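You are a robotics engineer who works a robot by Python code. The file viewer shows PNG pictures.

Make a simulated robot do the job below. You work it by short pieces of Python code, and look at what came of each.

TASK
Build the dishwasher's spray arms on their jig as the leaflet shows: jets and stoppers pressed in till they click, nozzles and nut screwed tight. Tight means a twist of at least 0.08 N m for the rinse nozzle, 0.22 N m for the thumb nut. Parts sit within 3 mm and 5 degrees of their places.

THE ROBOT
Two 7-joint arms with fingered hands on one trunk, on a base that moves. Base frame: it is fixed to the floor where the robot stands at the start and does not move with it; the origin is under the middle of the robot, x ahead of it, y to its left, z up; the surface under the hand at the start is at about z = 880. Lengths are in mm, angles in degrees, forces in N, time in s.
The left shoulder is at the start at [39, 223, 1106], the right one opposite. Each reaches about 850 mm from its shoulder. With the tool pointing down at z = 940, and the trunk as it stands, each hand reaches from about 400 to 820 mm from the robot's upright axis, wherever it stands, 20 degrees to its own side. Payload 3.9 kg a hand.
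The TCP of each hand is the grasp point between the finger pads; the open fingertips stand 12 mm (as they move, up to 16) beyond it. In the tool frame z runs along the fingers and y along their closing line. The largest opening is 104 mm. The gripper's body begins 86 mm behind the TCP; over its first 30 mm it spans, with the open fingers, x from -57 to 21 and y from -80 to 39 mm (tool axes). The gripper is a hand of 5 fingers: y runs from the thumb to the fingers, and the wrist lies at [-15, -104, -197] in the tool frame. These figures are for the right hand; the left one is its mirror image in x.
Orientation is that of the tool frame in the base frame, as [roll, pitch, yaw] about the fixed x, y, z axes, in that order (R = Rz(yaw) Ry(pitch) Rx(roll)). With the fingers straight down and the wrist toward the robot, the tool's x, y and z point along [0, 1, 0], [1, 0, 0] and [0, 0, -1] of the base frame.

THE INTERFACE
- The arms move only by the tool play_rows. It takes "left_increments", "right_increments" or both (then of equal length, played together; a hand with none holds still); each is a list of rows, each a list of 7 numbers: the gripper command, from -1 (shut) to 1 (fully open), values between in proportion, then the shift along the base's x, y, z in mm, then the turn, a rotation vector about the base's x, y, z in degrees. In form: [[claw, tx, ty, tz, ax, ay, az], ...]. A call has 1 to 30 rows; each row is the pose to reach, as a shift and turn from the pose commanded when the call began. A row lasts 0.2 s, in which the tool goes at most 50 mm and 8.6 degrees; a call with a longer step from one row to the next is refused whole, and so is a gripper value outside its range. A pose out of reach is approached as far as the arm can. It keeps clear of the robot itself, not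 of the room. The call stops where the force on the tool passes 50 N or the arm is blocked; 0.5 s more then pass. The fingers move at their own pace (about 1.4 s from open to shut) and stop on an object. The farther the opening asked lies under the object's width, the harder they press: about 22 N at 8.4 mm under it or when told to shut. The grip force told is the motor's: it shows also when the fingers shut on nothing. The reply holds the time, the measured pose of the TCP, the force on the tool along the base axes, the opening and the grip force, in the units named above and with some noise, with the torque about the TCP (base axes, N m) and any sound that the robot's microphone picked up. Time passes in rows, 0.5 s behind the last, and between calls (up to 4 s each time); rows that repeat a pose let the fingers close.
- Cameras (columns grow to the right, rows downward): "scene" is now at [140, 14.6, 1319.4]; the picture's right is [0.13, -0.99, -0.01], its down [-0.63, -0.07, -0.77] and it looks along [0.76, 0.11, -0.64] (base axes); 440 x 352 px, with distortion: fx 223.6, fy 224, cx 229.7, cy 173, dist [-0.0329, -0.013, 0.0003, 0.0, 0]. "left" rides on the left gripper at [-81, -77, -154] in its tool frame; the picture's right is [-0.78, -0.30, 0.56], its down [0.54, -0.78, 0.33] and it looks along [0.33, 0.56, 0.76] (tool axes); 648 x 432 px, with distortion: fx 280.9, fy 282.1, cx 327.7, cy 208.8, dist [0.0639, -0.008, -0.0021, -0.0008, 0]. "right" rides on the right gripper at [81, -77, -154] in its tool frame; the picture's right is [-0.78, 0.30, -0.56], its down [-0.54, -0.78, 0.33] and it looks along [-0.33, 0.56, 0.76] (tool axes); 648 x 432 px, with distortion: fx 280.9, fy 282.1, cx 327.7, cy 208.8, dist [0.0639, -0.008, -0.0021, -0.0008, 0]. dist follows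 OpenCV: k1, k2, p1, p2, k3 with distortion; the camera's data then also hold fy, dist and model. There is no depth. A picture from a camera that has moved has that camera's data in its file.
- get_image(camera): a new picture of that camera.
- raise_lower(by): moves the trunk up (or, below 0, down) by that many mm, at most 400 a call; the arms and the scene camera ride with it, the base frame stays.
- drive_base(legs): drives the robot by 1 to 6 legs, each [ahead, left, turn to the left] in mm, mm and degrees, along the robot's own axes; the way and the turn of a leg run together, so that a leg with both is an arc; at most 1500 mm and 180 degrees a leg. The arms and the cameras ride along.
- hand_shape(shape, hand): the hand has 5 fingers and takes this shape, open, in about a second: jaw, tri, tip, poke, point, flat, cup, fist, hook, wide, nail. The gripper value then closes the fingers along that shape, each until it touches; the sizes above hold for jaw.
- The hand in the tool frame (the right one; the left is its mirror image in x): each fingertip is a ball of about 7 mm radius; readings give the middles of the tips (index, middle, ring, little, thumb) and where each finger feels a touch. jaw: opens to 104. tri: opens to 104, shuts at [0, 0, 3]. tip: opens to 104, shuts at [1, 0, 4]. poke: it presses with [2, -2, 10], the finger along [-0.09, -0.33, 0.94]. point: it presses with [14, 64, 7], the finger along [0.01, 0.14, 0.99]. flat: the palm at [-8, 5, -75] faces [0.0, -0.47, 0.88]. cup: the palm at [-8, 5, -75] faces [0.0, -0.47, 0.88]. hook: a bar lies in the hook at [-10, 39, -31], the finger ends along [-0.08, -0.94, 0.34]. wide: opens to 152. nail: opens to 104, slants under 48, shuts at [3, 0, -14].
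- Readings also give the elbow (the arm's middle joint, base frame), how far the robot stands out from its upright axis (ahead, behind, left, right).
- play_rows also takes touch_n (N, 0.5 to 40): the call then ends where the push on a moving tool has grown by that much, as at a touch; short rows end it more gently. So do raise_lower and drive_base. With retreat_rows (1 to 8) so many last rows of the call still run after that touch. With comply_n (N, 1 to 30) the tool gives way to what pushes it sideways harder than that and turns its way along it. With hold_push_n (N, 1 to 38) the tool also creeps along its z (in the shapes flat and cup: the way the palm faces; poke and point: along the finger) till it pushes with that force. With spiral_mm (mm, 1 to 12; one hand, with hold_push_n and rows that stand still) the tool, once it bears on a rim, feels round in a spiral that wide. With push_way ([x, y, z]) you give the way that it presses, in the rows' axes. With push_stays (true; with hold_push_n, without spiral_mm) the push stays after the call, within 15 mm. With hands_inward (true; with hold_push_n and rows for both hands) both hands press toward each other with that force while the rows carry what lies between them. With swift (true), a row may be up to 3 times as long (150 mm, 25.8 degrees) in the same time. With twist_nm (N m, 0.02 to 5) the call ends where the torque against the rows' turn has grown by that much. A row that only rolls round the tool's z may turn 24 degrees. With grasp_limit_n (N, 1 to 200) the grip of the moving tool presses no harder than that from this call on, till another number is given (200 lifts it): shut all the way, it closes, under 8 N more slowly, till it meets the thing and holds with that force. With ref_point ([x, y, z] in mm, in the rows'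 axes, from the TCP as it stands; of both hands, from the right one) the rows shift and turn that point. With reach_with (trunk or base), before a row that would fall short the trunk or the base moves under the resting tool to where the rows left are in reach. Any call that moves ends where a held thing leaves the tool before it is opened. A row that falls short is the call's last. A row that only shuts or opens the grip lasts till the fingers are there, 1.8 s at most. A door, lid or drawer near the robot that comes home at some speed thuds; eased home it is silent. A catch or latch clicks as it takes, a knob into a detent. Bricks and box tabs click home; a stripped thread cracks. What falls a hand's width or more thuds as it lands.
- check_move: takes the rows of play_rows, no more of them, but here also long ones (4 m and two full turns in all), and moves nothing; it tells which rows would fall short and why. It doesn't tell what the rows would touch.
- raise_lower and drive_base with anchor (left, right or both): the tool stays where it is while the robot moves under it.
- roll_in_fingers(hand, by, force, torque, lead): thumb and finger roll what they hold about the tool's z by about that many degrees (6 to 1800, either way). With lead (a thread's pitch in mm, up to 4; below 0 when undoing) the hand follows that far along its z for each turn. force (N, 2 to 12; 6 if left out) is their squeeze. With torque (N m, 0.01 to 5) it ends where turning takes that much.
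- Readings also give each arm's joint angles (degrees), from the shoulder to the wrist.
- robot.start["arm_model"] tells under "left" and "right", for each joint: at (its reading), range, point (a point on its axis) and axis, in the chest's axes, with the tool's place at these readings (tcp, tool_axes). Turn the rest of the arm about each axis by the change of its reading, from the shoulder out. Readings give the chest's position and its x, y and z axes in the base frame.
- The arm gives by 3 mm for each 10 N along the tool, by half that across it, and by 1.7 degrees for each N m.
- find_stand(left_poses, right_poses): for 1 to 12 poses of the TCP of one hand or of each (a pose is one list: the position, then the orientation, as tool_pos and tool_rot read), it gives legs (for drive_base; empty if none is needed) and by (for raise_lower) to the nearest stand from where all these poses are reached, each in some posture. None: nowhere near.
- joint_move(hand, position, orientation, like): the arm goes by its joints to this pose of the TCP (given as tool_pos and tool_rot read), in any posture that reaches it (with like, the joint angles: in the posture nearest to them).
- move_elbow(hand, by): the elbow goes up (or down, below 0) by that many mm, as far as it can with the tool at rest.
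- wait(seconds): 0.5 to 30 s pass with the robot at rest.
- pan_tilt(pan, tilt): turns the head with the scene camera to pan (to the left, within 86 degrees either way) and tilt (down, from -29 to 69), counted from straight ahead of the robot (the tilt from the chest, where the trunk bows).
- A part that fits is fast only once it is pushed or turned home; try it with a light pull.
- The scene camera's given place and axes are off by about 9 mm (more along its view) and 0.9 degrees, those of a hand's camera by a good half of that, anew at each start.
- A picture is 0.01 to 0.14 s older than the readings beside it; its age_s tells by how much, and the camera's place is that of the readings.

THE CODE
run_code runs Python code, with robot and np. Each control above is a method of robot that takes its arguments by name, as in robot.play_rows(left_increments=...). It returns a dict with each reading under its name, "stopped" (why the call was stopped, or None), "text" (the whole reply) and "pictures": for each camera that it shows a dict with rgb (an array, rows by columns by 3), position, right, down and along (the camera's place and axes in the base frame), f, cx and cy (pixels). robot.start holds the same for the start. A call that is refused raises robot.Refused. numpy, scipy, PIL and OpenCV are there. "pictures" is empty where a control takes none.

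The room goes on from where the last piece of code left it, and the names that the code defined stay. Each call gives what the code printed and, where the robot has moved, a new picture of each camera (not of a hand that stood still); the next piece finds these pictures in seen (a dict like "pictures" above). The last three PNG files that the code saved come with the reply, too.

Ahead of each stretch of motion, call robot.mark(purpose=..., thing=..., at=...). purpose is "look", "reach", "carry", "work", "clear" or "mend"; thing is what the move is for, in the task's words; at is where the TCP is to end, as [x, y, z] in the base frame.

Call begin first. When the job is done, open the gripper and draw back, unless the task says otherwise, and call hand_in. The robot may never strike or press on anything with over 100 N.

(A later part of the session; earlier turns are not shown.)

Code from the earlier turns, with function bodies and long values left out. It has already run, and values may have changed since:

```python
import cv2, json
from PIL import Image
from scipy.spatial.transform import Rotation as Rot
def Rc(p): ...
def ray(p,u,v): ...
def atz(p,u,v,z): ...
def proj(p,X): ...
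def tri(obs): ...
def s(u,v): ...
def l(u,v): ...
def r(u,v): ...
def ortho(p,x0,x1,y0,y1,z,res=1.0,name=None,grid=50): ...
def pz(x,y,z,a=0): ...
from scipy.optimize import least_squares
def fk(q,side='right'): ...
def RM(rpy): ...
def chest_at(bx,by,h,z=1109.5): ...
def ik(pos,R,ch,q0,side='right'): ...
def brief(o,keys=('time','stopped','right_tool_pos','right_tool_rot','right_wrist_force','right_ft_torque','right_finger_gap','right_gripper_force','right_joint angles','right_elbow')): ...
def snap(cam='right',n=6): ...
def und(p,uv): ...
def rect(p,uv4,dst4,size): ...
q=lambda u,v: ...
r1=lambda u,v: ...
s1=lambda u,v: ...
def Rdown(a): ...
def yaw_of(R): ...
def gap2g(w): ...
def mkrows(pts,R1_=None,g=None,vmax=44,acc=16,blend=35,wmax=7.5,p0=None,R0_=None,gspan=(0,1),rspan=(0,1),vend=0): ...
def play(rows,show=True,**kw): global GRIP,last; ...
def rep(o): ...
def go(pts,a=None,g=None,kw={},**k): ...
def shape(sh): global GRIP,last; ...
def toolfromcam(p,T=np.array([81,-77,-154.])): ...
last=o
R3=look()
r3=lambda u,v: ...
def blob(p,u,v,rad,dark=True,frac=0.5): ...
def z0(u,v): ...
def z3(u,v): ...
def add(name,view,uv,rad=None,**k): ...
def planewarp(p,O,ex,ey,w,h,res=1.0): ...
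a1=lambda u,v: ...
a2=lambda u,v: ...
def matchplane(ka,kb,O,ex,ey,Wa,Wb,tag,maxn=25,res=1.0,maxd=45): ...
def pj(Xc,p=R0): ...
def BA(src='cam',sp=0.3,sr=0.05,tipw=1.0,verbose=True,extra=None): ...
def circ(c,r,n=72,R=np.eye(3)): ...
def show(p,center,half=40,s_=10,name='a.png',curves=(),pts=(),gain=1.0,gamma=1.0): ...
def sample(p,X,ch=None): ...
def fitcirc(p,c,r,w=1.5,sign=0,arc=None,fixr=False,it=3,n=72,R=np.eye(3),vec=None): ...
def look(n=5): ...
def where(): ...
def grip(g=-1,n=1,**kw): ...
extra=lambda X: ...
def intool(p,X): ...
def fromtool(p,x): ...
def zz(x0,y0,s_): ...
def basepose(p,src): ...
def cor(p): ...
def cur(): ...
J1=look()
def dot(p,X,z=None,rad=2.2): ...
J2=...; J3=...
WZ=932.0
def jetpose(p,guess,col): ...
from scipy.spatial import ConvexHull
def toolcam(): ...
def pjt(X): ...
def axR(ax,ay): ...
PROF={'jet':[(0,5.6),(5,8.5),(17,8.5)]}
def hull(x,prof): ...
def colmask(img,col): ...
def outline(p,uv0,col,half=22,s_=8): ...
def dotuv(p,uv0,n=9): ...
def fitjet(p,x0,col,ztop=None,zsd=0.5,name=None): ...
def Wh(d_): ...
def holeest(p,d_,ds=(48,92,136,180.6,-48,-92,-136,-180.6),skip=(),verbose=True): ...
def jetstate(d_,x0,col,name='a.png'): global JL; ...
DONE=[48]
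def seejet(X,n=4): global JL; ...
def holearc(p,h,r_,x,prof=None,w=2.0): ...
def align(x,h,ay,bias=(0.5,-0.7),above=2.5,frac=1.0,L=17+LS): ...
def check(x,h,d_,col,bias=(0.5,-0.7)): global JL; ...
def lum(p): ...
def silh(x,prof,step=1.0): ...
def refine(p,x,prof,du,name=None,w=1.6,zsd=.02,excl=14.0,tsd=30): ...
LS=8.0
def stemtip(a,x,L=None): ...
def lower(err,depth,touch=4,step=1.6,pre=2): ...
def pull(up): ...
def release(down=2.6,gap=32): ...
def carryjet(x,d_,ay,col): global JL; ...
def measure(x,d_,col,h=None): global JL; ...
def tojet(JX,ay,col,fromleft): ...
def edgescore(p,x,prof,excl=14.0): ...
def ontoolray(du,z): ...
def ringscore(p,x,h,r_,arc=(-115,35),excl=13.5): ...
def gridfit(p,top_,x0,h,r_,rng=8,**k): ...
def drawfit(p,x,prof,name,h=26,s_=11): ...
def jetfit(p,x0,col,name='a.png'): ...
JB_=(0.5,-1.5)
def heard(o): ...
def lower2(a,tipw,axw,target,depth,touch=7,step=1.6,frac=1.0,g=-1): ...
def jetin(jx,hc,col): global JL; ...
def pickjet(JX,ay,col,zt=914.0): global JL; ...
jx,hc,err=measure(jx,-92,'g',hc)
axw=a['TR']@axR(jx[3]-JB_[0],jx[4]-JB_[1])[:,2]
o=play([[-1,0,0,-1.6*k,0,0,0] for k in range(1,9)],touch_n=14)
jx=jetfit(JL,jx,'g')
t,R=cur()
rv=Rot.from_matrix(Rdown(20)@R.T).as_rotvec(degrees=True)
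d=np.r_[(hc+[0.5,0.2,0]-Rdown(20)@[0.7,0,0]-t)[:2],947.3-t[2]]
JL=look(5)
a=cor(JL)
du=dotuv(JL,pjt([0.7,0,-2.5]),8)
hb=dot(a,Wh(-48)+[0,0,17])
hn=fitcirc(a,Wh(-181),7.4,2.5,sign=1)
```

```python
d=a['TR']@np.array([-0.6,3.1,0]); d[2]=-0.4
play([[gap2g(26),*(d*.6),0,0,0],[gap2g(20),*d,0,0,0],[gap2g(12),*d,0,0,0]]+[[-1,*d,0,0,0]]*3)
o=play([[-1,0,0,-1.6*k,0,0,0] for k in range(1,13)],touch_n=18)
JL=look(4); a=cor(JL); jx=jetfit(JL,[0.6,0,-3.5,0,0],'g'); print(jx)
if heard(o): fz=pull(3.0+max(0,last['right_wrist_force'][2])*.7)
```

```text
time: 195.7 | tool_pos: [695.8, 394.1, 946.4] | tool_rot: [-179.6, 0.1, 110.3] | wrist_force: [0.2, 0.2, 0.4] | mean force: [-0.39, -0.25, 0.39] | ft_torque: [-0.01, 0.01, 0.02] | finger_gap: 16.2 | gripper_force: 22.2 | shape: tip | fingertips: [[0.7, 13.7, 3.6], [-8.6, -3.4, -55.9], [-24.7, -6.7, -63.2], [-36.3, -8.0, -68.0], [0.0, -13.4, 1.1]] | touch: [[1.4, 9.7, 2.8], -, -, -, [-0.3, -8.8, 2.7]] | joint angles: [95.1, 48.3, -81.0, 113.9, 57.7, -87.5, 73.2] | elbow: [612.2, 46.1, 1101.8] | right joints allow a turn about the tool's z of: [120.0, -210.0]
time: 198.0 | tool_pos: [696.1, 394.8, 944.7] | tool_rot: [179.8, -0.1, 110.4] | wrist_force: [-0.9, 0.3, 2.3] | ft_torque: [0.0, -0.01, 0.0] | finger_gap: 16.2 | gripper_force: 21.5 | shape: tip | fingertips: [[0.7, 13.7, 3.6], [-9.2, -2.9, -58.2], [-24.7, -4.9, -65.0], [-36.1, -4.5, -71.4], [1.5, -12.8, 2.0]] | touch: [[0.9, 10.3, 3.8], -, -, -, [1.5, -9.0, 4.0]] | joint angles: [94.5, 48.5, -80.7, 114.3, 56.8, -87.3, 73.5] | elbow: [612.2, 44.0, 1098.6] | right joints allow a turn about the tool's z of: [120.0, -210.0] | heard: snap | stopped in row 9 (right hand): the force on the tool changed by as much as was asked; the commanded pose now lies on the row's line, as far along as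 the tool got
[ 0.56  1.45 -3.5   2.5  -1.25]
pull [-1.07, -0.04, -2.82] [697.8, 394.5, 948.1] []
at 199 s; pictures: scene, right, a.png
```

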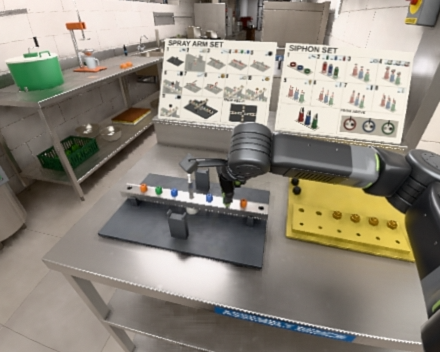

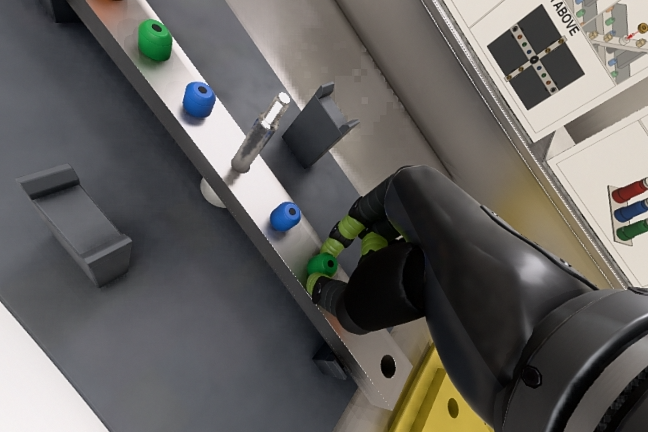

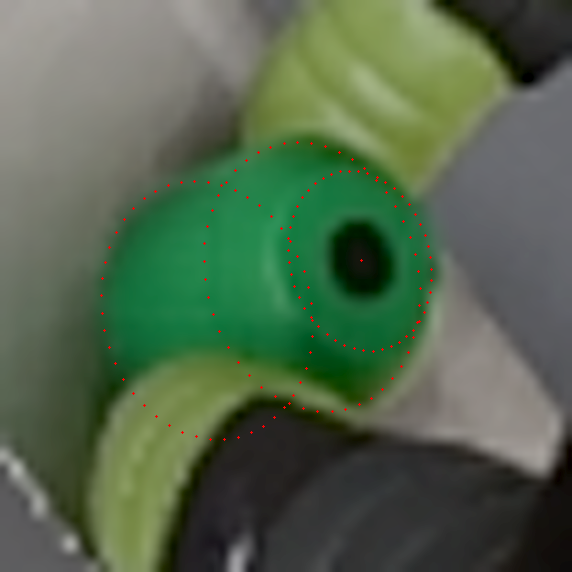

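```python
DONE.append(-92)
r3c=cor(R3); j1c=cor(J1); j2c=cor(J2)
i1=show(r3c,(132,198),45,8,None,gamma=.55); i2=show(j2c,(0,0) if False else proj(j2c,[842,195,905])[0],45,8,None,gamma=.55)
Image.fromarray(np.hstack([i1,i2])).save('a.png'); print(proj(j2c,[842,195,905]))
```

```text
[[362.54 126.23]]
at 199 s; pictures: a.png
```

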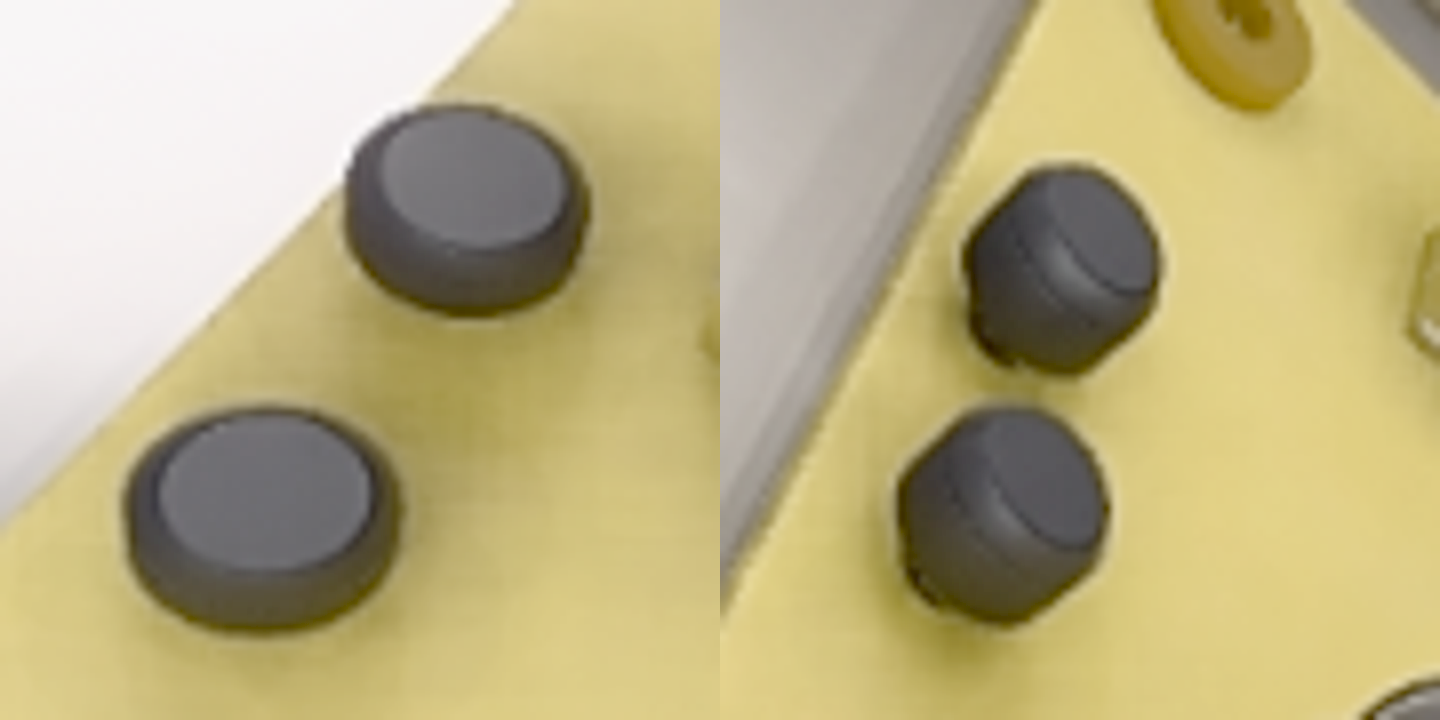

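```python
fa=zz(87,153,8); fb=zz(317,81,8)
ST=[]
for A_,B_ in (((265,493),(1043-720,478)),((473,178),(1097-720,231))):
    X,e=tri([(r3c,*fa(*A_)),(j2c,*fb(*B_))]); print(X,e); ST.append(X)
c,rt,e=fitcirc(r3c,ST[0],9.5,1.5,sign=-1); print(c,rt,e)
prof=[(0,rt),(3,12),(17,12),(17,7),(25,7)]
cv_=[circ(X-[0,0,h_],r_,40) for X in ST for h_,r_ in prof]
i1=show(r3c,(132,198),45,9,None,cv_,gamma=.55); i2=show(j2c,proj(j2c,[842,195,905])[0],45,9,None,cv_,gamma=.55)
Image.fromarray(np.hstack([i1,i2])).save('a.png')
```

```text
[814.66 199.23 908.89] [0.49, 0.49]
[860.02 199.8  908.07] [0.58, 0.58]
[814.47 198.68 908.89] 8.99 0.066
at 199 s; pictures: a.png
```

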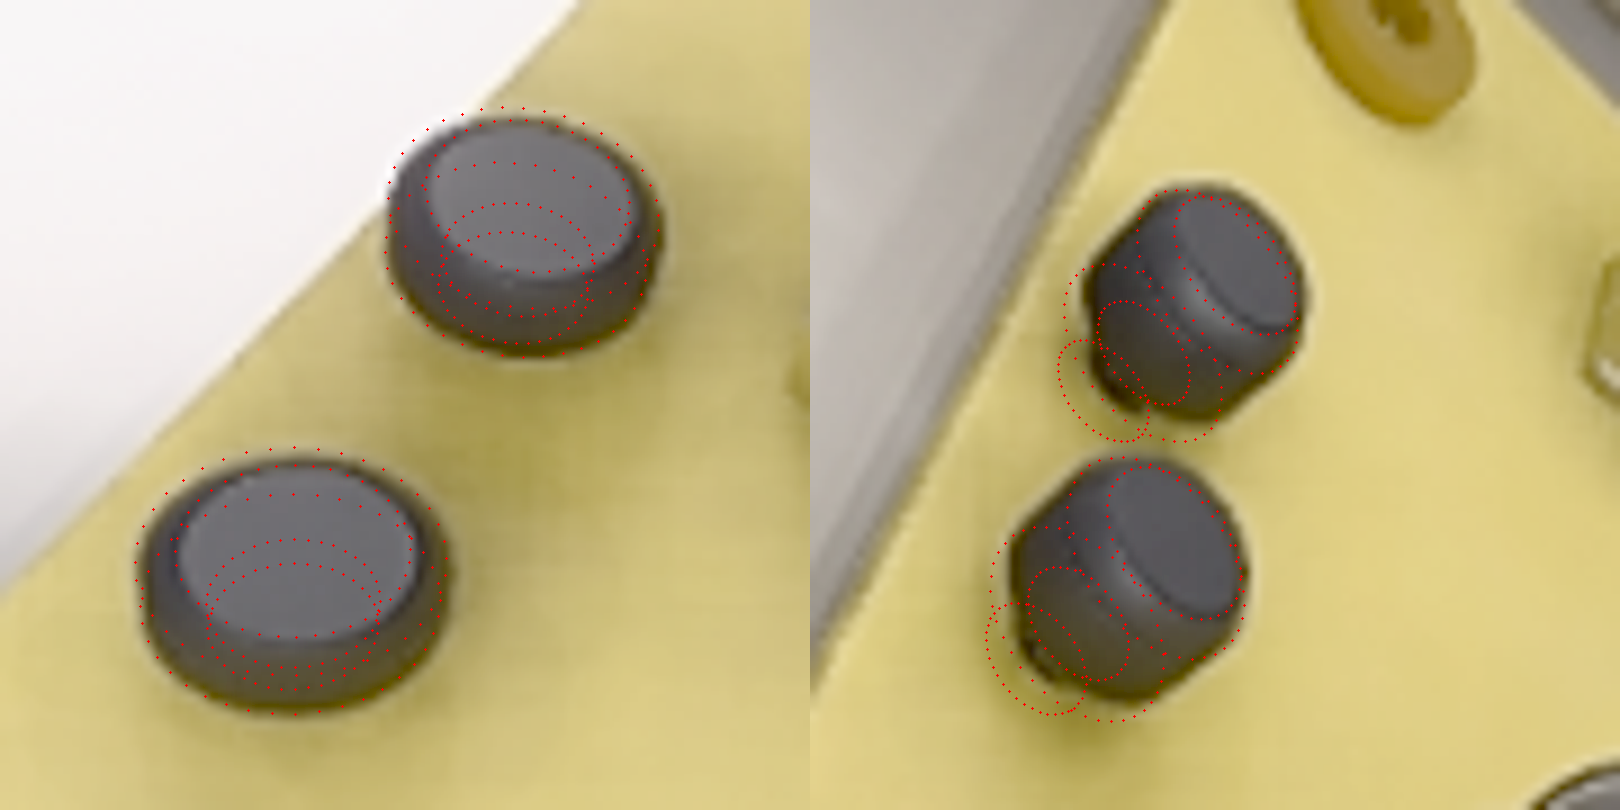

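```python
robot.mark(purpose='clear',thing='green jet',at=[697,395,990]); release(2.6)
t,R=cur(); S_=np.array([814.7,199.0,909.5])
robot.mark(purpose='reach',thing='stopper',at=[815,199,908])
go([[t[0],t[1],1000],[S_[0],S_[1],985],[S_[0],S_[1],932]],30,g=gap2g(37),blend=[25,40],rspan=(.15,.85),gspan=(.2,.6)); where()
K1=look(6); a=cor(K1)
for z in (908,909,910,911): print(z,fitcirc(a,atz(a,*proj(a,S_)[0],z),9,1.5,sign=-1))
show(a,S_,55,9,'a.png',gamma=.5);
```

```text
time: 204.1 | tool_pos: [815.1, 197.6, 932.4] | tool_rot: [-179.9, 0.0, 119.9] | wrist_force: [0.0, 1.3, -0.8] | ft_torque: [0.01, 0.01, 0.02] | finger_gap: 35.4 | gripper_force: 0.1 | shape: tip | fingertips: [[-0.6, 25.0, 4.5], [-9.6, -3.8, -47.2], [-25.1, -7.0, -55.2], [-36.3, -8.1, -62.5], [0.0, -25.8, 3.3]] | joint angles: [86.4, 76.0, -74.2, 99.7, 73.7, -63.0, 25.6] | elbow: [535.8, -97.8, 1094.3] | right joints allow a turn about the tool's z of: [170.0, -120.0]
TCP(cam) [815.19 198.04 932.23] [-179.94    0.01  119.96]
908 (array([815.51, 198.91, 908.  ]), 8.9, 0.16)
909 (array([814.94, 199.12, 909.  ]), 8.85, 0.144)
910 (array([814.38, 199.28, 910.  ]), 8.8, 0.18)
911 (array([813.77, 199.47, 911.  ]), 8.74, 0.177)
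at 204 s; pictures: scene, right, a.png
```

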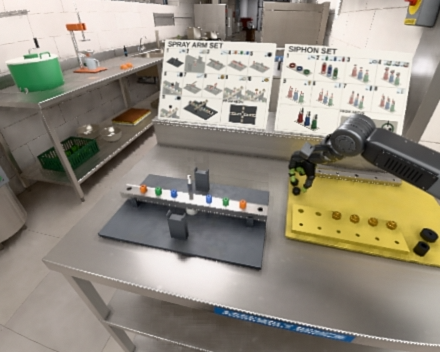

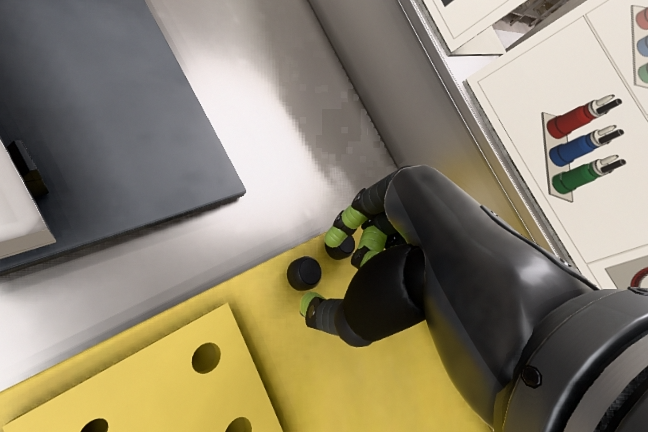

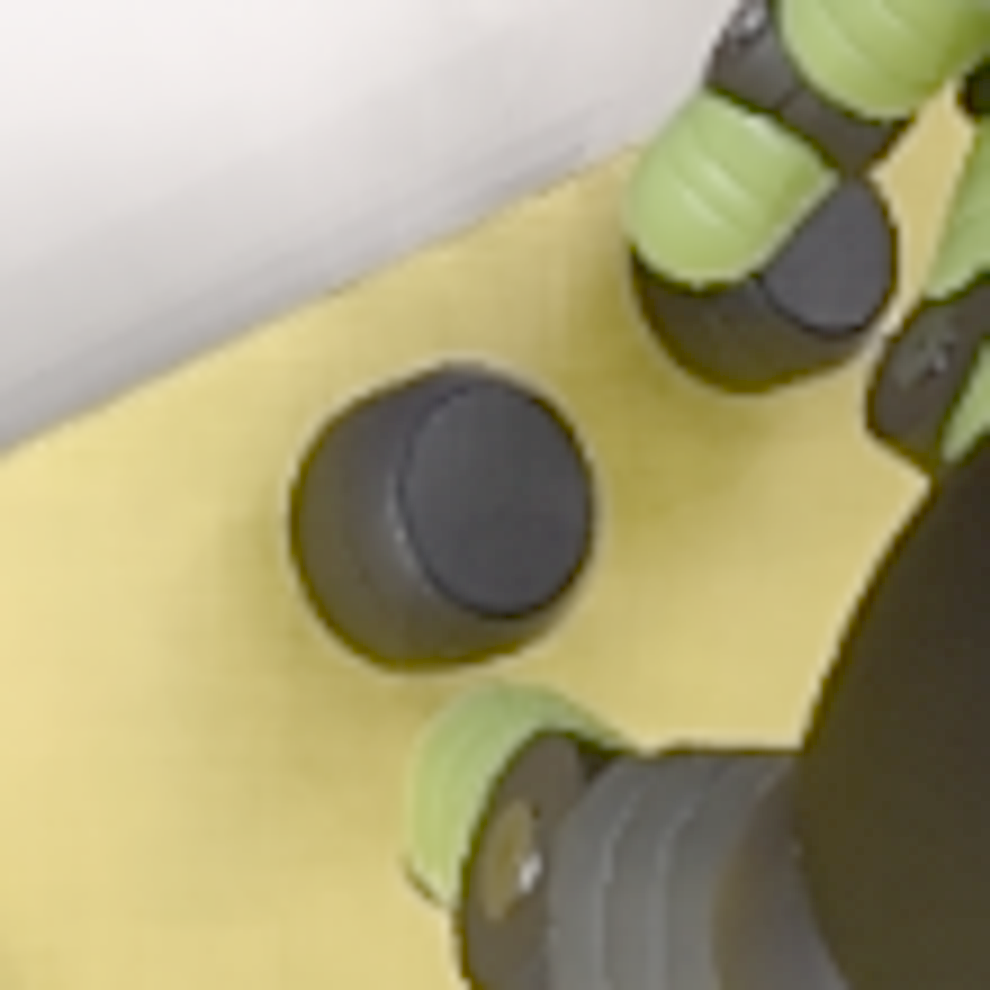

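```python
def darkoutline(p,uv0,half=26,s_=6,frac=.5):
    x0,y0=int(uv0[0])-half,int(uv0[1])-half
    L=cv2.resize(lum(p)[y0:y0+2*half,x0:x0+2*half],None,fx=s_,fy=s_,interpolation=cv2.INTER_CUBIC)
    fg=np.median(L[(half-4)*s_:(half+4)*s_,(half-4)*s_:(half+4)*s_]); bg=np.percentile(L,55)
    nl,lab=cv2.connectedComponents((L<fg+(bg-fg)*frac).astype('u1')); k=lab[half*s_,half*s_]
    cs,_=cv2.findContours((lab==k).astype('u1'),cv2.RETR_EXTERNAL,cv2.CHAIN_APPROX_NONE)
    return (cs[0][::5,0]+.5)/s_-.5+[x0,y0]
def hullw(p,c,prof): 
    uv=proj(p,np.vstack([circ(np.array(c)-[0,0,h_],r_,40) for h_,r_ in prof])); return ConvexHull(uv)
def hd(H,pts): return (pts@H.equations[:,:2].T+H.equations[:,2]).max(1)
vs=[r3c,j2c,cor(K1),cor(J3)]; outs=[darkoutline(p_,proj(p_,S_-[0,0,7])[0],frac=.42) for p_ in vs]
def f(y):
    res=[]
    for i,(p_,o_) in enumerate(zip(vs,outs)):
        c=np.r_[y[0]+y[9+2*i],y[1]+y[10+2*i],y[2]]
        res.append(np.minimum(hd(hullw(p_,c,[(0,y[3]),(y[5],y[4]),(y[6],y[4])]),o_),hd(hullw(p_,c,[(y[6],y[7]),(y[8],y[7])]),o_))/.3)
    return np.r_[np.concatenate(res),y[9:]/.5*3,(y[3]-9)/.05,(y[7]-7)/.1,(y[2]-y[8]-889)/.3]
o=least_squares(f,np.r_[S_,9,11.5,3,14,7,21,np.zeros(8)],loss='cauchy'); print(o.x,np.median(np.abs(o.fun))*.3)
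y=o.x; PROF['stop']=[(0,y[3]),(y[5],y[4]),(y[6],y[4])]
ims=[show(p_,S_-[0,0,7],24,10,None,[circ(np.r_[y[0]+y[9+2*i],y[1]+y[10+2*i],y[2]-h_],r_,40) for h_,r_ in PROF['stop']+[(y[8],y[7])]],gamma=.5) for i,p_ in enumerate(vs)]
Image.fromarray(np.hstack(ims)).save('a.png')
```

```text
[815.71 198.5  908.06   9.75  12.45   4.53  15.1    6.99  22.39  -1.11   0.01   1.19  -0.03  -0.06   0.17   0.45  -0.07] 0.17148848738946754
at 204 s; pictures: a.png
```

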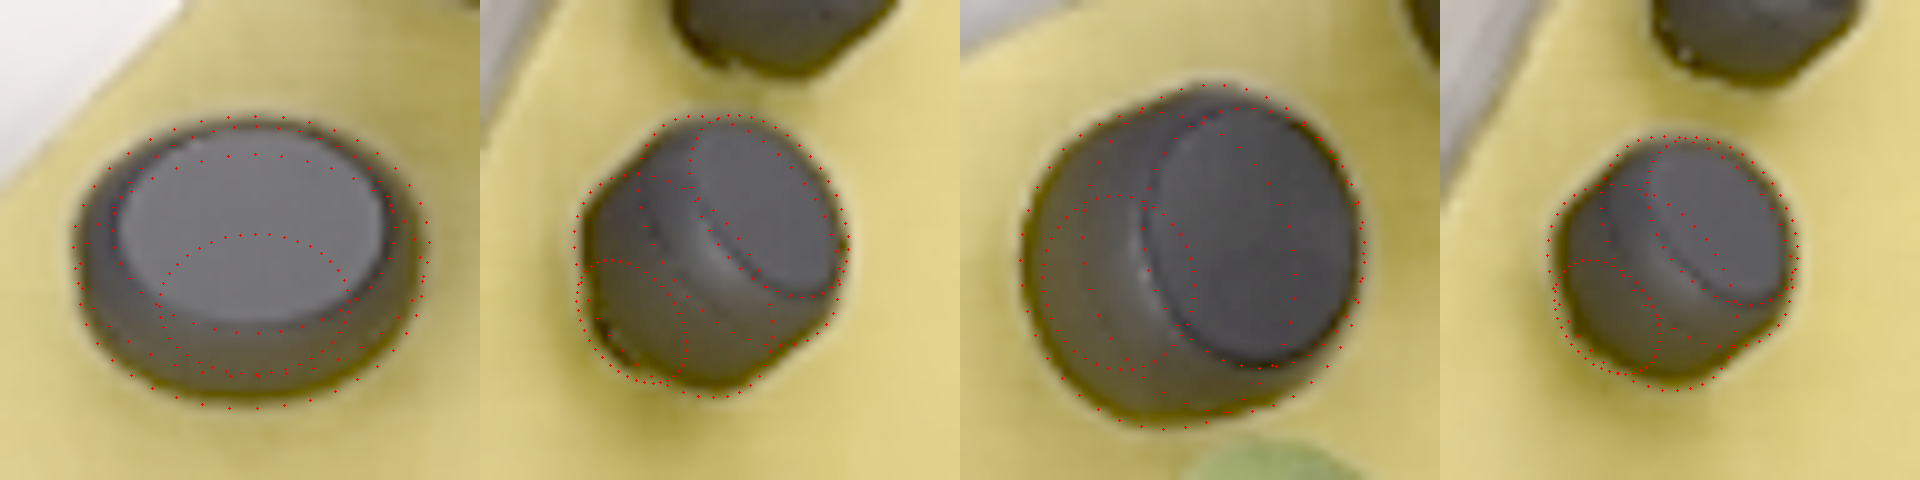

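```python
PROF['stop']=[(0,9.2),(4,12.0),(14.3,12.0)]
def Rp(a_): return Rdown(a_)@Rot.from_euler('x',-2,degrees=True).as_matrix()
def fitsil_w(p,c,prof,frac=.3,excl=True):
    o_=darkoutline(p,proj(p,np.array(c)-[0,0,7])[0],frac=frac); H0=hullw(p,c,prof); o_=o_[np.abs(hd(H0,o_))<5]
    o_=o_[np.linalg.norm(o_-pjt(np.array(p['tips'][4])),axis=1)>14]
    o=least_squares(lambda y:np.r_[hd(hullw(p,np.r_[y[:2],c[2]],prof),o_)-y[2],y[2]*3]/.3,np.r_[c[:2],0],loss='cauchy')
    return np.r_[o.x[:2],c[2]],round(o.x[2],2),round(float(np.median(np.abs(o.fun))*.3),2)
a=cor(K1); c,b_,e=fitsil_w(a,[815,199,909],PROF['stop']); print(c,b_,e)
tg=c-Rdown(30)@[0.9,0,0]; tg[2]=906.8
go(tg,Rp(30),g=gap2g(35),vmax=11,acc=7); JL=look(4); a=cor(JL)
c,b_,e=fitsil_w(a,c,PROF['stop']); print(c,b_,e,intool(a,c),a['T'])
show(a,c,36,12,'a.png',[circ(c-[0,0,h_],r_,40) for h_,r_ in PROF['stop']],gamma=.5);
```

```text
[814.73 198.96 909.  ] 0.22 0.12
time: 205.3 | tool_pos: [814.4, 197.9, 907.2] | tool_rot: [178.1, 0.2, 119.9] | wrist_force: [0.9, 0.2, 0.8] | ft_torque: [0.04, -0.01, 0.0] | finger_gap: 35.0 | gripper_force: 0.1 | shape: tip | fingertips: [[-0.6, 25.0, 4.5], [-9.6, -3.8, -47.2], [-25.1, -7.0, -55.2], [-36.3, -8.1, -62.5], [0.0, -25.8, 3.3]] | joint angles: [82.9, 77.3, -75.3, 101.4, 70.4, -57.3, 27.8] | elbow: [528.5, -95.3, 1090.1] | right joints allow a turn about the tool's z of: [170.0, -160.0]
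[814.39 198.95 909.  ] 0.12 0.3 [ 0.84  0.54 -1.92] [814.4  197.99 907.07]
at 205 s; pictures: scene, right, a.png
```

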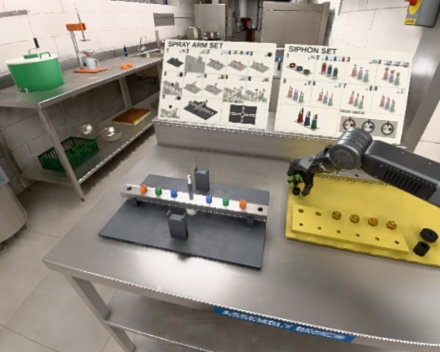

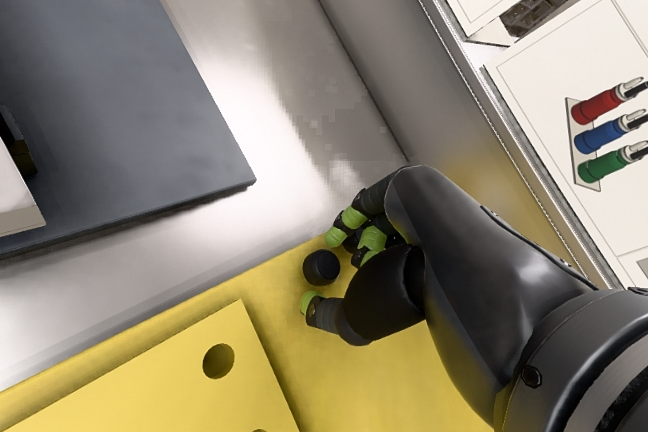

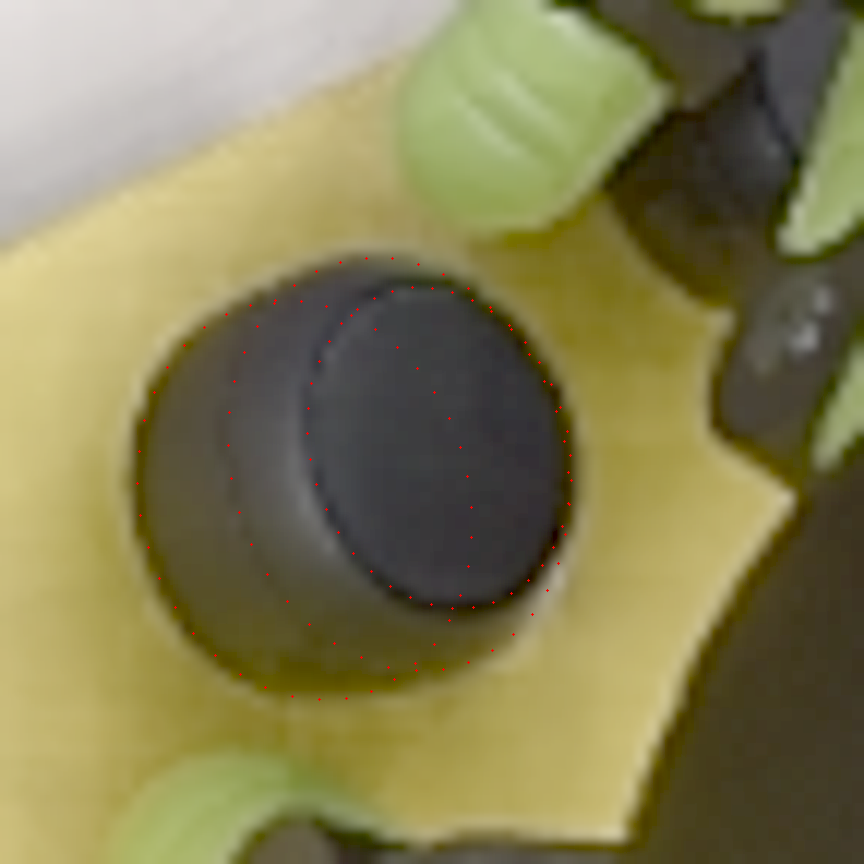

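```python
def fitsil_t(p,x0,prof,name='a.png',zsd=.02,excl=14.5,w=2.0,tsd=8):
    L=lum(p); x=np.array(x0[:5],float); z0=x[2]; t0=x[3:].copy(); tu=pjt(np.array(p['tips'][4]))
    for it in range(4):
        Q,N=silh(x,prof); k=np.linalg.norm(Q-tu,axis=1)>excl; Q,N=Q[k],N[k]
        ds=np.arange(-w-.5,w+.51,.1); S=Q[:,None]+ds[None,:,None]*N[:,None]
        I=cv2.remap(L,S[...,0].astype('f4'),S[...,1].astype('f4'),cv2.INTER_CUBIC)
        G=(I[:,10:]-I[:,:-10]); j=G.argmax(1); ok=(j>0)&(j<G.shape[1]-1); E=(Q+ds[5:-5][j][:,None]*N)[ok]; wt=np.clip(G.max(1)[ok]/14,0,1)
        def f(y):
            d=hd(hull(y,prof)[0],E)/.3
            return np.r_[wt*np.sign(d)*np.sqrt(np.log1p(d*d)),(y[2]-z0)/zsd,(y[3:]-t0)/tsd]
        x=least_squares(f,x).x; w=max(1.2,w*.8)
    if name:
        du=pjt(x[:3]); h=32; s_=11; u0,v0=int(du[0])-h-6,int(du[1])-h+3
        im=cv2.resize(p['rgb'][v0:v0+2*h,u0:u0+2*h],None,fx=s_,fy=s_,interpolation=cv2.INTER_CUBIC); im=(255*(im/255.)**.5).astype('u1')
        tf=lambda q_:tuple(int(round(k)) for k in (q_-[u0,v0]+.5)*s_-.5)
        for q_ in hull(x,prof)[1]: cv2.circle(im,tf(q_),1,(255,0,0),-1)
        for q_,ww in zip(E,wt): cv2.circle(im,tf(q_),2 if ww>.6 else 1,(0,255,255),-1)
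        Image.fromarray(im).save(name)
    return x
s_pre=fitsil_t(JL,[0.84,0.54,-1.92,0,2],PROF['stop'],None); print(s_pre)
play([[gap2g(28),0,0,0,0,0,0],[gap2g(22),0,0,0,0,0,0]]+[[-1,0,0,0,0,0,0]]*3,grasp_limit_n=200)
JL=look(5); sx=fitsil_t(JL,s_pre,PROF['stop']); print(sx)
```

```text
[ 1.49  0.25 -1.92  0.14 -2.11]
time: 207.3 | tool_pos: [814.4, 197.8, 907.2] | tool_rot: [178.1, 0.2, 119.9] | wrist_force: [0.4, 0.3, 0.0] | mean force: [0.05, 0.16, 0.05] | ft_torque: [0.01, -0.01, -0.01] | finger_gap: 20.8 | gripper_force: 21.6 | shape: tip | fingertips: [[2.4, 16.2, 3.3], [-9.0, -3.0, -58.1], [-24.6, -6.4, -64.8], [-37.3, -5.4, -70.2], [4.5, -16.9, 3.4]] | touch: [[1.8, 12.3, 2.2], -, -, -, [3.5, -12.3, 3.6]] | joint angles: [82.9, 77.3, -75.3, 101.4, 70.4, -57.3, 27.8] | elbow: [528.5, -95.3, 1090.1] | right joints allow a turn about the tool's z of: [170.0, -160.0]
[ 4.94  0.32 -1.93 -4.28  6.53]
at 207 s; pictures: scene, right, a.png
```

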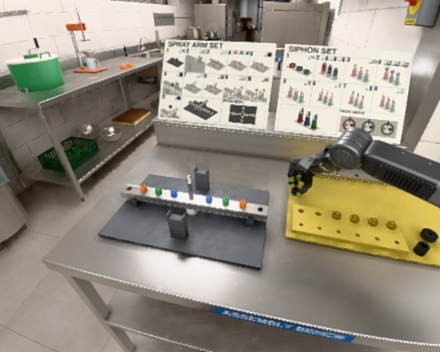

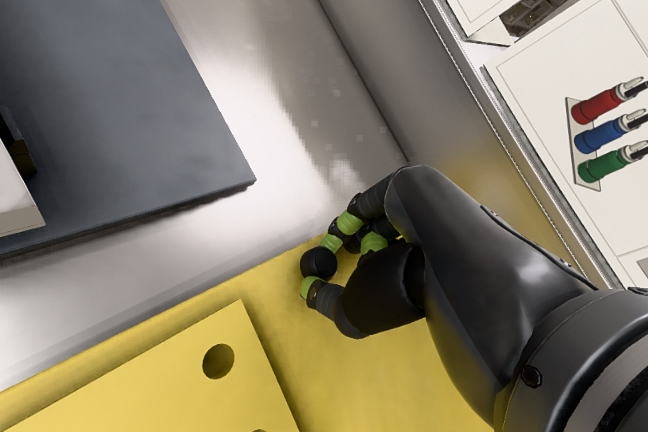

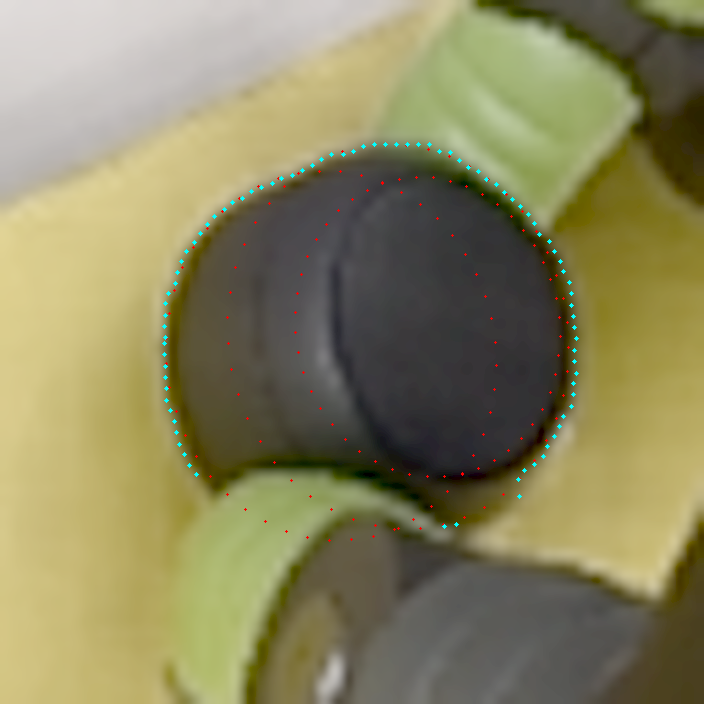

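```python
def stopfit(p,x0,name='a.png'):
    a=cor(p); Rw=a['TR']@axR(x0[3],x0[4])
    c,rt,e=fitcirc(a,fromtool(a,x0[:3]),9.2,2.0,sign=1,fixr=True,R=Rw,it=4)
    top_=intool(a,c); x,sc=gridfit(p,top_,x0,14.3,12.0,arc=(-100,40)); im=drawfit(p,x,PROF['stop'],None,h=30)
    if name: Image.fromarray((255*(im/255.)**.7).astype('u1')).save(name)
    return x
sx=stopfit(JL,[3.5,0.3,-1.92,0,2],'b.png'); print(sx)
robot.mark(purpose='carry',thing='stopper',at=[719,668,944])
h=Wh(181); xy=h-Rp(30)@[sx[0]-.5,sx[1],0]; t,R=cur()
go([[t[0],t[1],1048],[xy[0],xy[1],1048],[xy[0],xy[1],WZ+12.4+20]],Rp(30),blend=[100,70],kw=dict(grasp_limit_n=12))
JL=look(6); a=cor(JL); sx=stopfit(JL,sx); print(sx)
print(dot(a,Wh(136)+[0,0,17])-Wh(136),dot(a,Wh(92)+[0,0,17])-Wh(92))
hc,n_=holearc(a,h,7.4,sx,PROF['stop'],3.0); print(hc,n_,h)
show(a,(312,272),44,10,'c.png',[circ(hc if hc is not None else h,7.4,48)],gamma=.6);
```

```text
[ 2.94  0.6  -1.93  9.   -1.75]
time: 212.0 | tool_pos: [719.5, 665.5, 964.7] | tool_rot: [177.6, 0.1, 119.9] | wrist_force: [-0.3, -1.0, -0.2] | ft_torque: [-0.02, 0.03, 0.04] | finger_gap: 22.9 | gripper_force: 12.2 | shape: tip | fingertips: [[-0.7, 16.9, 3.3], [-8.8, -1.5, -58.7], [-24.8, -3.9, -64.8], [-36.5, -4.8, -69.5], [-1.1, -17.2, 1.5]] | touch: [[-0.6, 12.7, 2.6], -, -, -, [-1.1, -12.3, 3.7]] | joint angles: [98.6, 2.4, -83.6, 57.0, 56.5, -74.0, 56.8] | elbow: [578.2, 296.8, 1122.2] | right joints allow a turn about the tool's z of: [40.0, -70.0]
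[ 1.14  1.96 -1.6   0.   -2.  ]
[-1.   -0.85 17.  ] [ 1.42 -1.1  17.  ]
[720.18 668.25 932.  ] 52 [719.   668.28 932.  ]
at 212 s; pictures: scene, right, b.png, a.png, c.png
```

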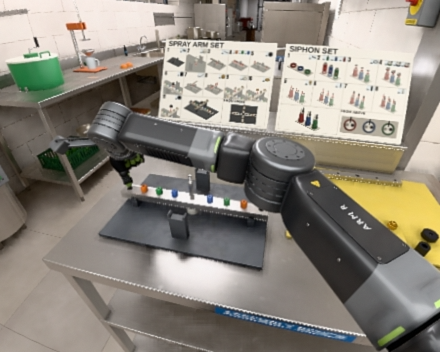

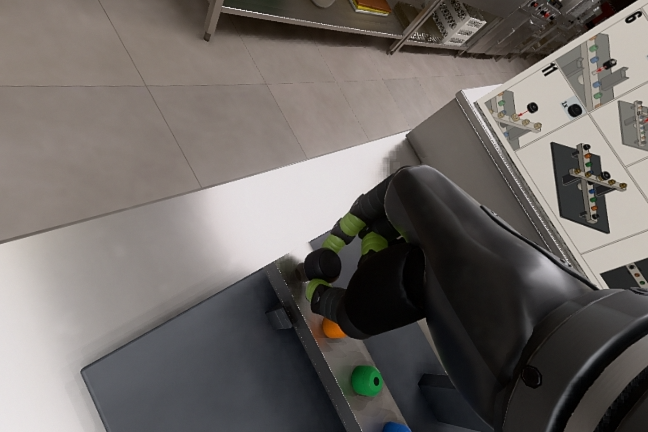

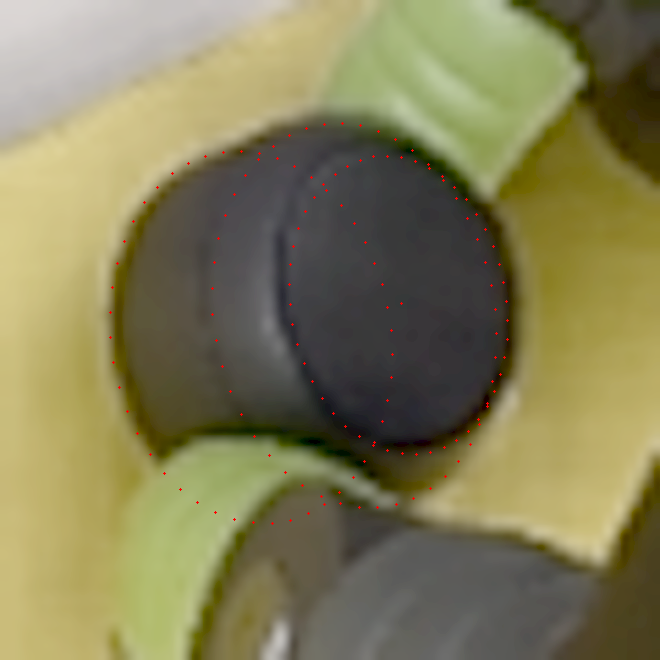

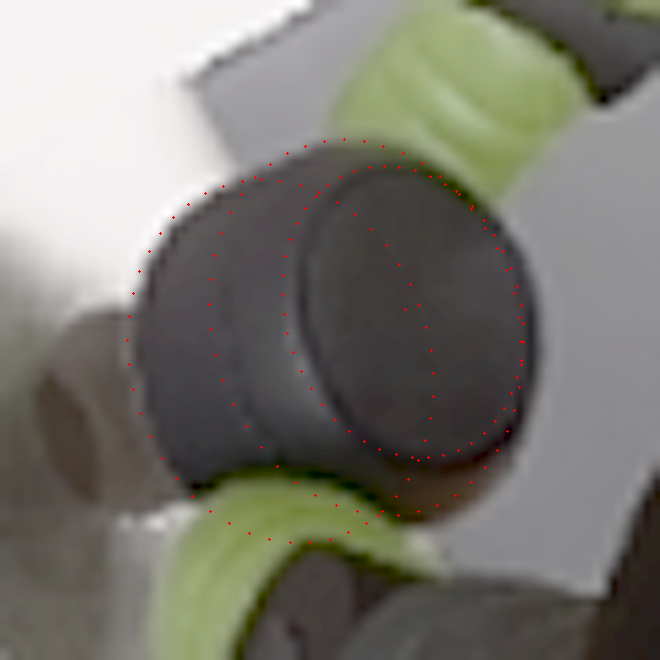

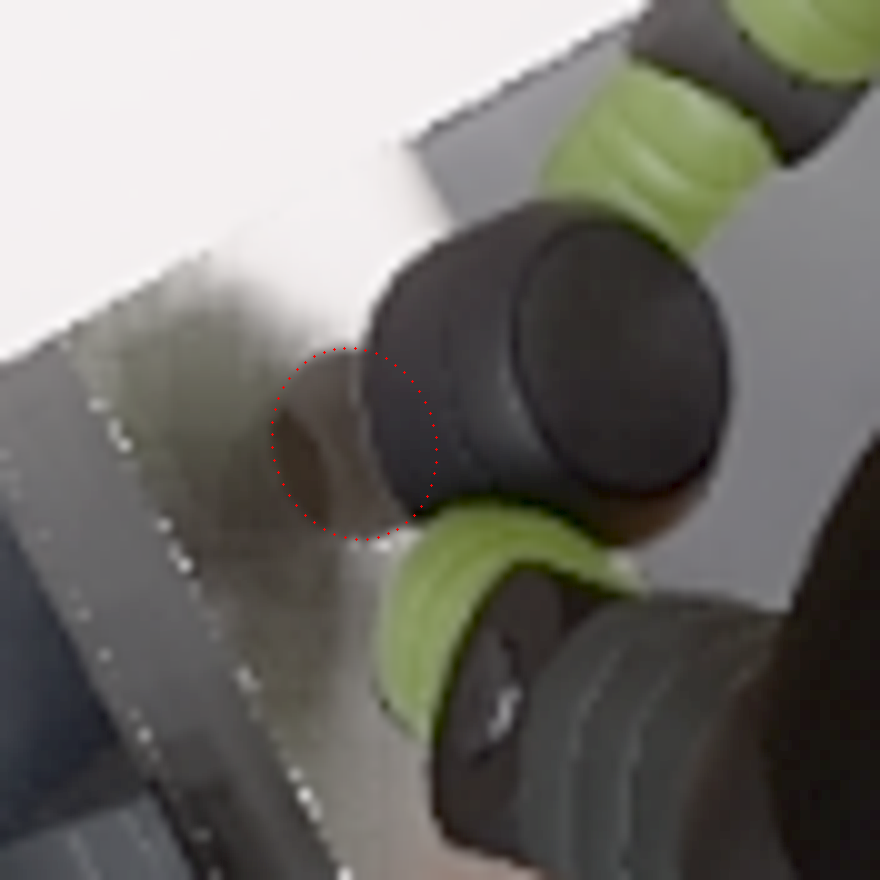

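```python
def ridgetop(p,x0,r_=9.1,w=1.8):
    L=lum(p); x=np.array(x0[:3],float); R=axR(x0[3],x0[4]); t=np.linspace(0,2*np.pi,72,endpoint=False); D=np.stack([np.cos(t),np.sin(t),0*t],1)
    for it in range(4):
        ds=np.arange(-w-.6,w+.61,.1); uv=pjt(x+((r_+ds)[None,:,None]*D[:,None,:])@R.T)
        I=cv2.remap(L,uv[...,0].astype('f4'),uv[...,1].astype('f4'),cv2.INTER_CUBIC)
        G=np.minimum(I[:,12:],I[:,:-12])-I[:,6:-6]; j=G.argmax(1); wt=np.clip(G.max(1)/2.5,0,1); Pp=D[:,:2]*(r_+ds[6:-6][j])[:,None]
        o=least_squares(lambda y:np.r_[wt*(np.linalg.norm(Pp-y[:2],axis=1)-y[2]),(y[2]-r_)*1.0],[0,0,r_],loss='cauchy',f_scale=.15)
        x=ontoolray(pjt(x+R@np.r_[o.x[:2],0]),x0[2]); w=max(w*.75,.8)
    return x,round(o.x[2],2)
def stopfit(p,x0,name='a.png'):
    top_,rt=ridgetop(p,x0); x,sc=gridfit(p,top_,np.r_[top_,x0[3:5]],14.3,12.0,arc=(-100,40)); im=drawfit(p,x,PROF['stop'],None,h=30)
    if name: Image.fromarray((255*(im/255.)**.7).astype('u1')).save(name)
    print('rim',rt); return x
k1=cor(K1); print(stopfit(K1,np.r_[intool(k1,[814.73,198.96,909]),0,0],'b.png'),intool(k1,[814.73,198.96,909]))
sx=stopfit(JL,[0.2,1.8,-1.9,0,2]); print(sx)
```

```text
rim 9.21
[ 1.1   0.21 23.23  3.25 -2.75] [ 1.03  0.08 23.23]
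rim 9.01
[ 0.52  1.55 -1.9   2.75 -0.25]
at 212 s; pictures: b.png, a.png
```

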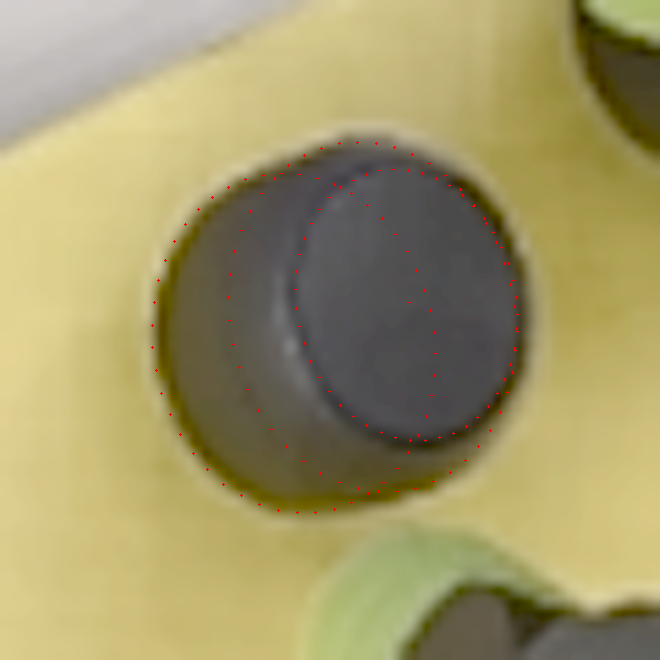

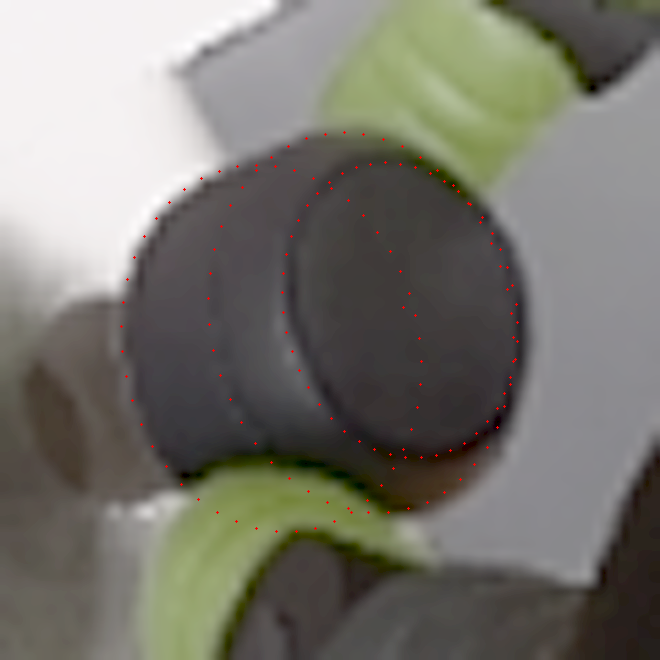

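```python
robot.mark(purpose='work',thing='stopper',at=[720,667,944])
tipw=fromtool(a,np.array([0.4,1.4,-1.9])+axR(0,0)[:,2]*21.3); print(tipw-hc)
o=lower2(a,tipw,np.array([0,0,-1.]),hc,7+6,touch=8)
JL=look(5); a=cor(JL); sx=stopfit(JL,sx); print(sx,'top',fromtool(a,sx[:3])-hc)
```

```text
[ 0.78 -1.38 13.2 ]
time: 215.0 | tool_pos: [719.2, 666.5, 947.2] | tool_rot: [177.9, 0.0, 120.0] | wrist_force: [-0.2, -0.3, 1.3] | ft_torque: [-0.03, 0.02, 0.02] | finger_gap: 22.1 | gripper_force: 11.4 | shape: tip | fingertips: [[-0.7, 16.9, 3.3], [-8.8, -1.5, -58.7], [-24.8, -3.9, -64.8], [-36.5, -4.8, -69.5], [-0.4, -16.7, 3.7]] | touch: [[-0.5, 13.1, 3.3], -, -, -, [-0.2, -12.9, 4.0]] | joint angles: [96.8, 2.1, -83.8, 56.6, 55.1, -72.8, 57.3] | elbow: [577.1, 297.3, 1110.8] | right joints allow a turn about the tool's z of: [40.0, -70.0] | stopped in row 12 (right hand): the force on the tool changed by as much as was asked; the commanded pose now lies on the row's line, as far along as the tool got
rim 9.29
[ 0.48  1.48 -1.9   1.75 -0.25] top [ 0.34  0.28 15.68]
at 215 s; pictures: scene, right, a.png
```

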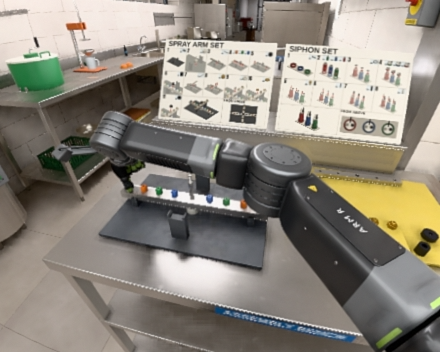

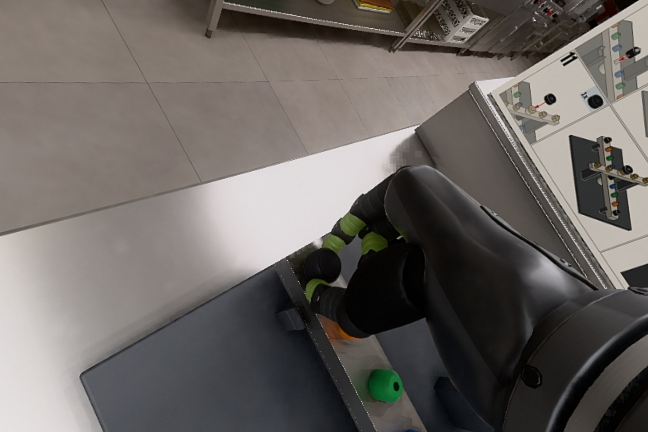

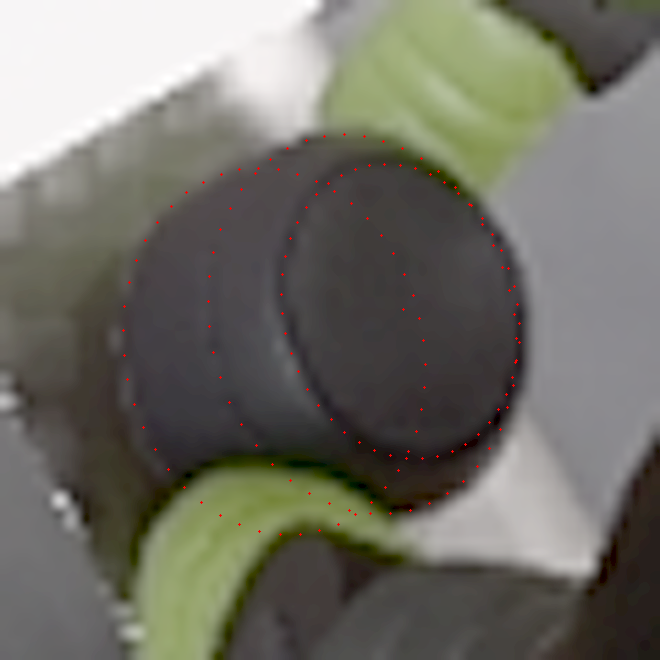

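```python
o=play([[-1,0,0,-1.6*k,0,0,0] for k in range(1,14)],touch_n=17,grasp_limit_n=20)
JL=look(5); a=cor(JL); sx=stopfit(JL,sx); print(sx,'top',fromtool(a,sx[:3])-hc)
```

```text
time: 217.2 | tool_pos: [719.9, 666.1, 945.4] | tool_rot: [177.9, 0.0, 120.0] | wrist_force: [-0.6, -1.4, 3.3] | ft_torque: [-0.04, 0.05, -0.04] | finger_gap: 20.1 | gripper_force: 19.3 | shape: tip | fingertips: [[5.3, 16.8, 4.7], [-8.8, -1.5, -58.7], [-24.8, -3.9, -64.8], [-36.5, -4.8, -69.5], [-2.5, -14.8, 2.1]] | touch: [[5.2, 13.6, 3.8], -, -, -, [0.3, -11.5, 3.7]] | joint angles: [96.5, 2.2, -83.4, 56.4, 54.8, -72.9, 56.9] | elbow: [579.1, 300.2, 1110.5] | right joints allow a turn about the tool's z of: [40.0, -70.0] | stopped in row 9 (right hand): the force on the tool changed by as much as was asked; the commanded pose now lies on the row's line, as far along as the tool got
rim 9.31
[ 2.37  2.01 -1.9  -0.25 -4.  ] top [ 0.69  0.99 15.51]
at 217 s; pictures: scene, a.png
```

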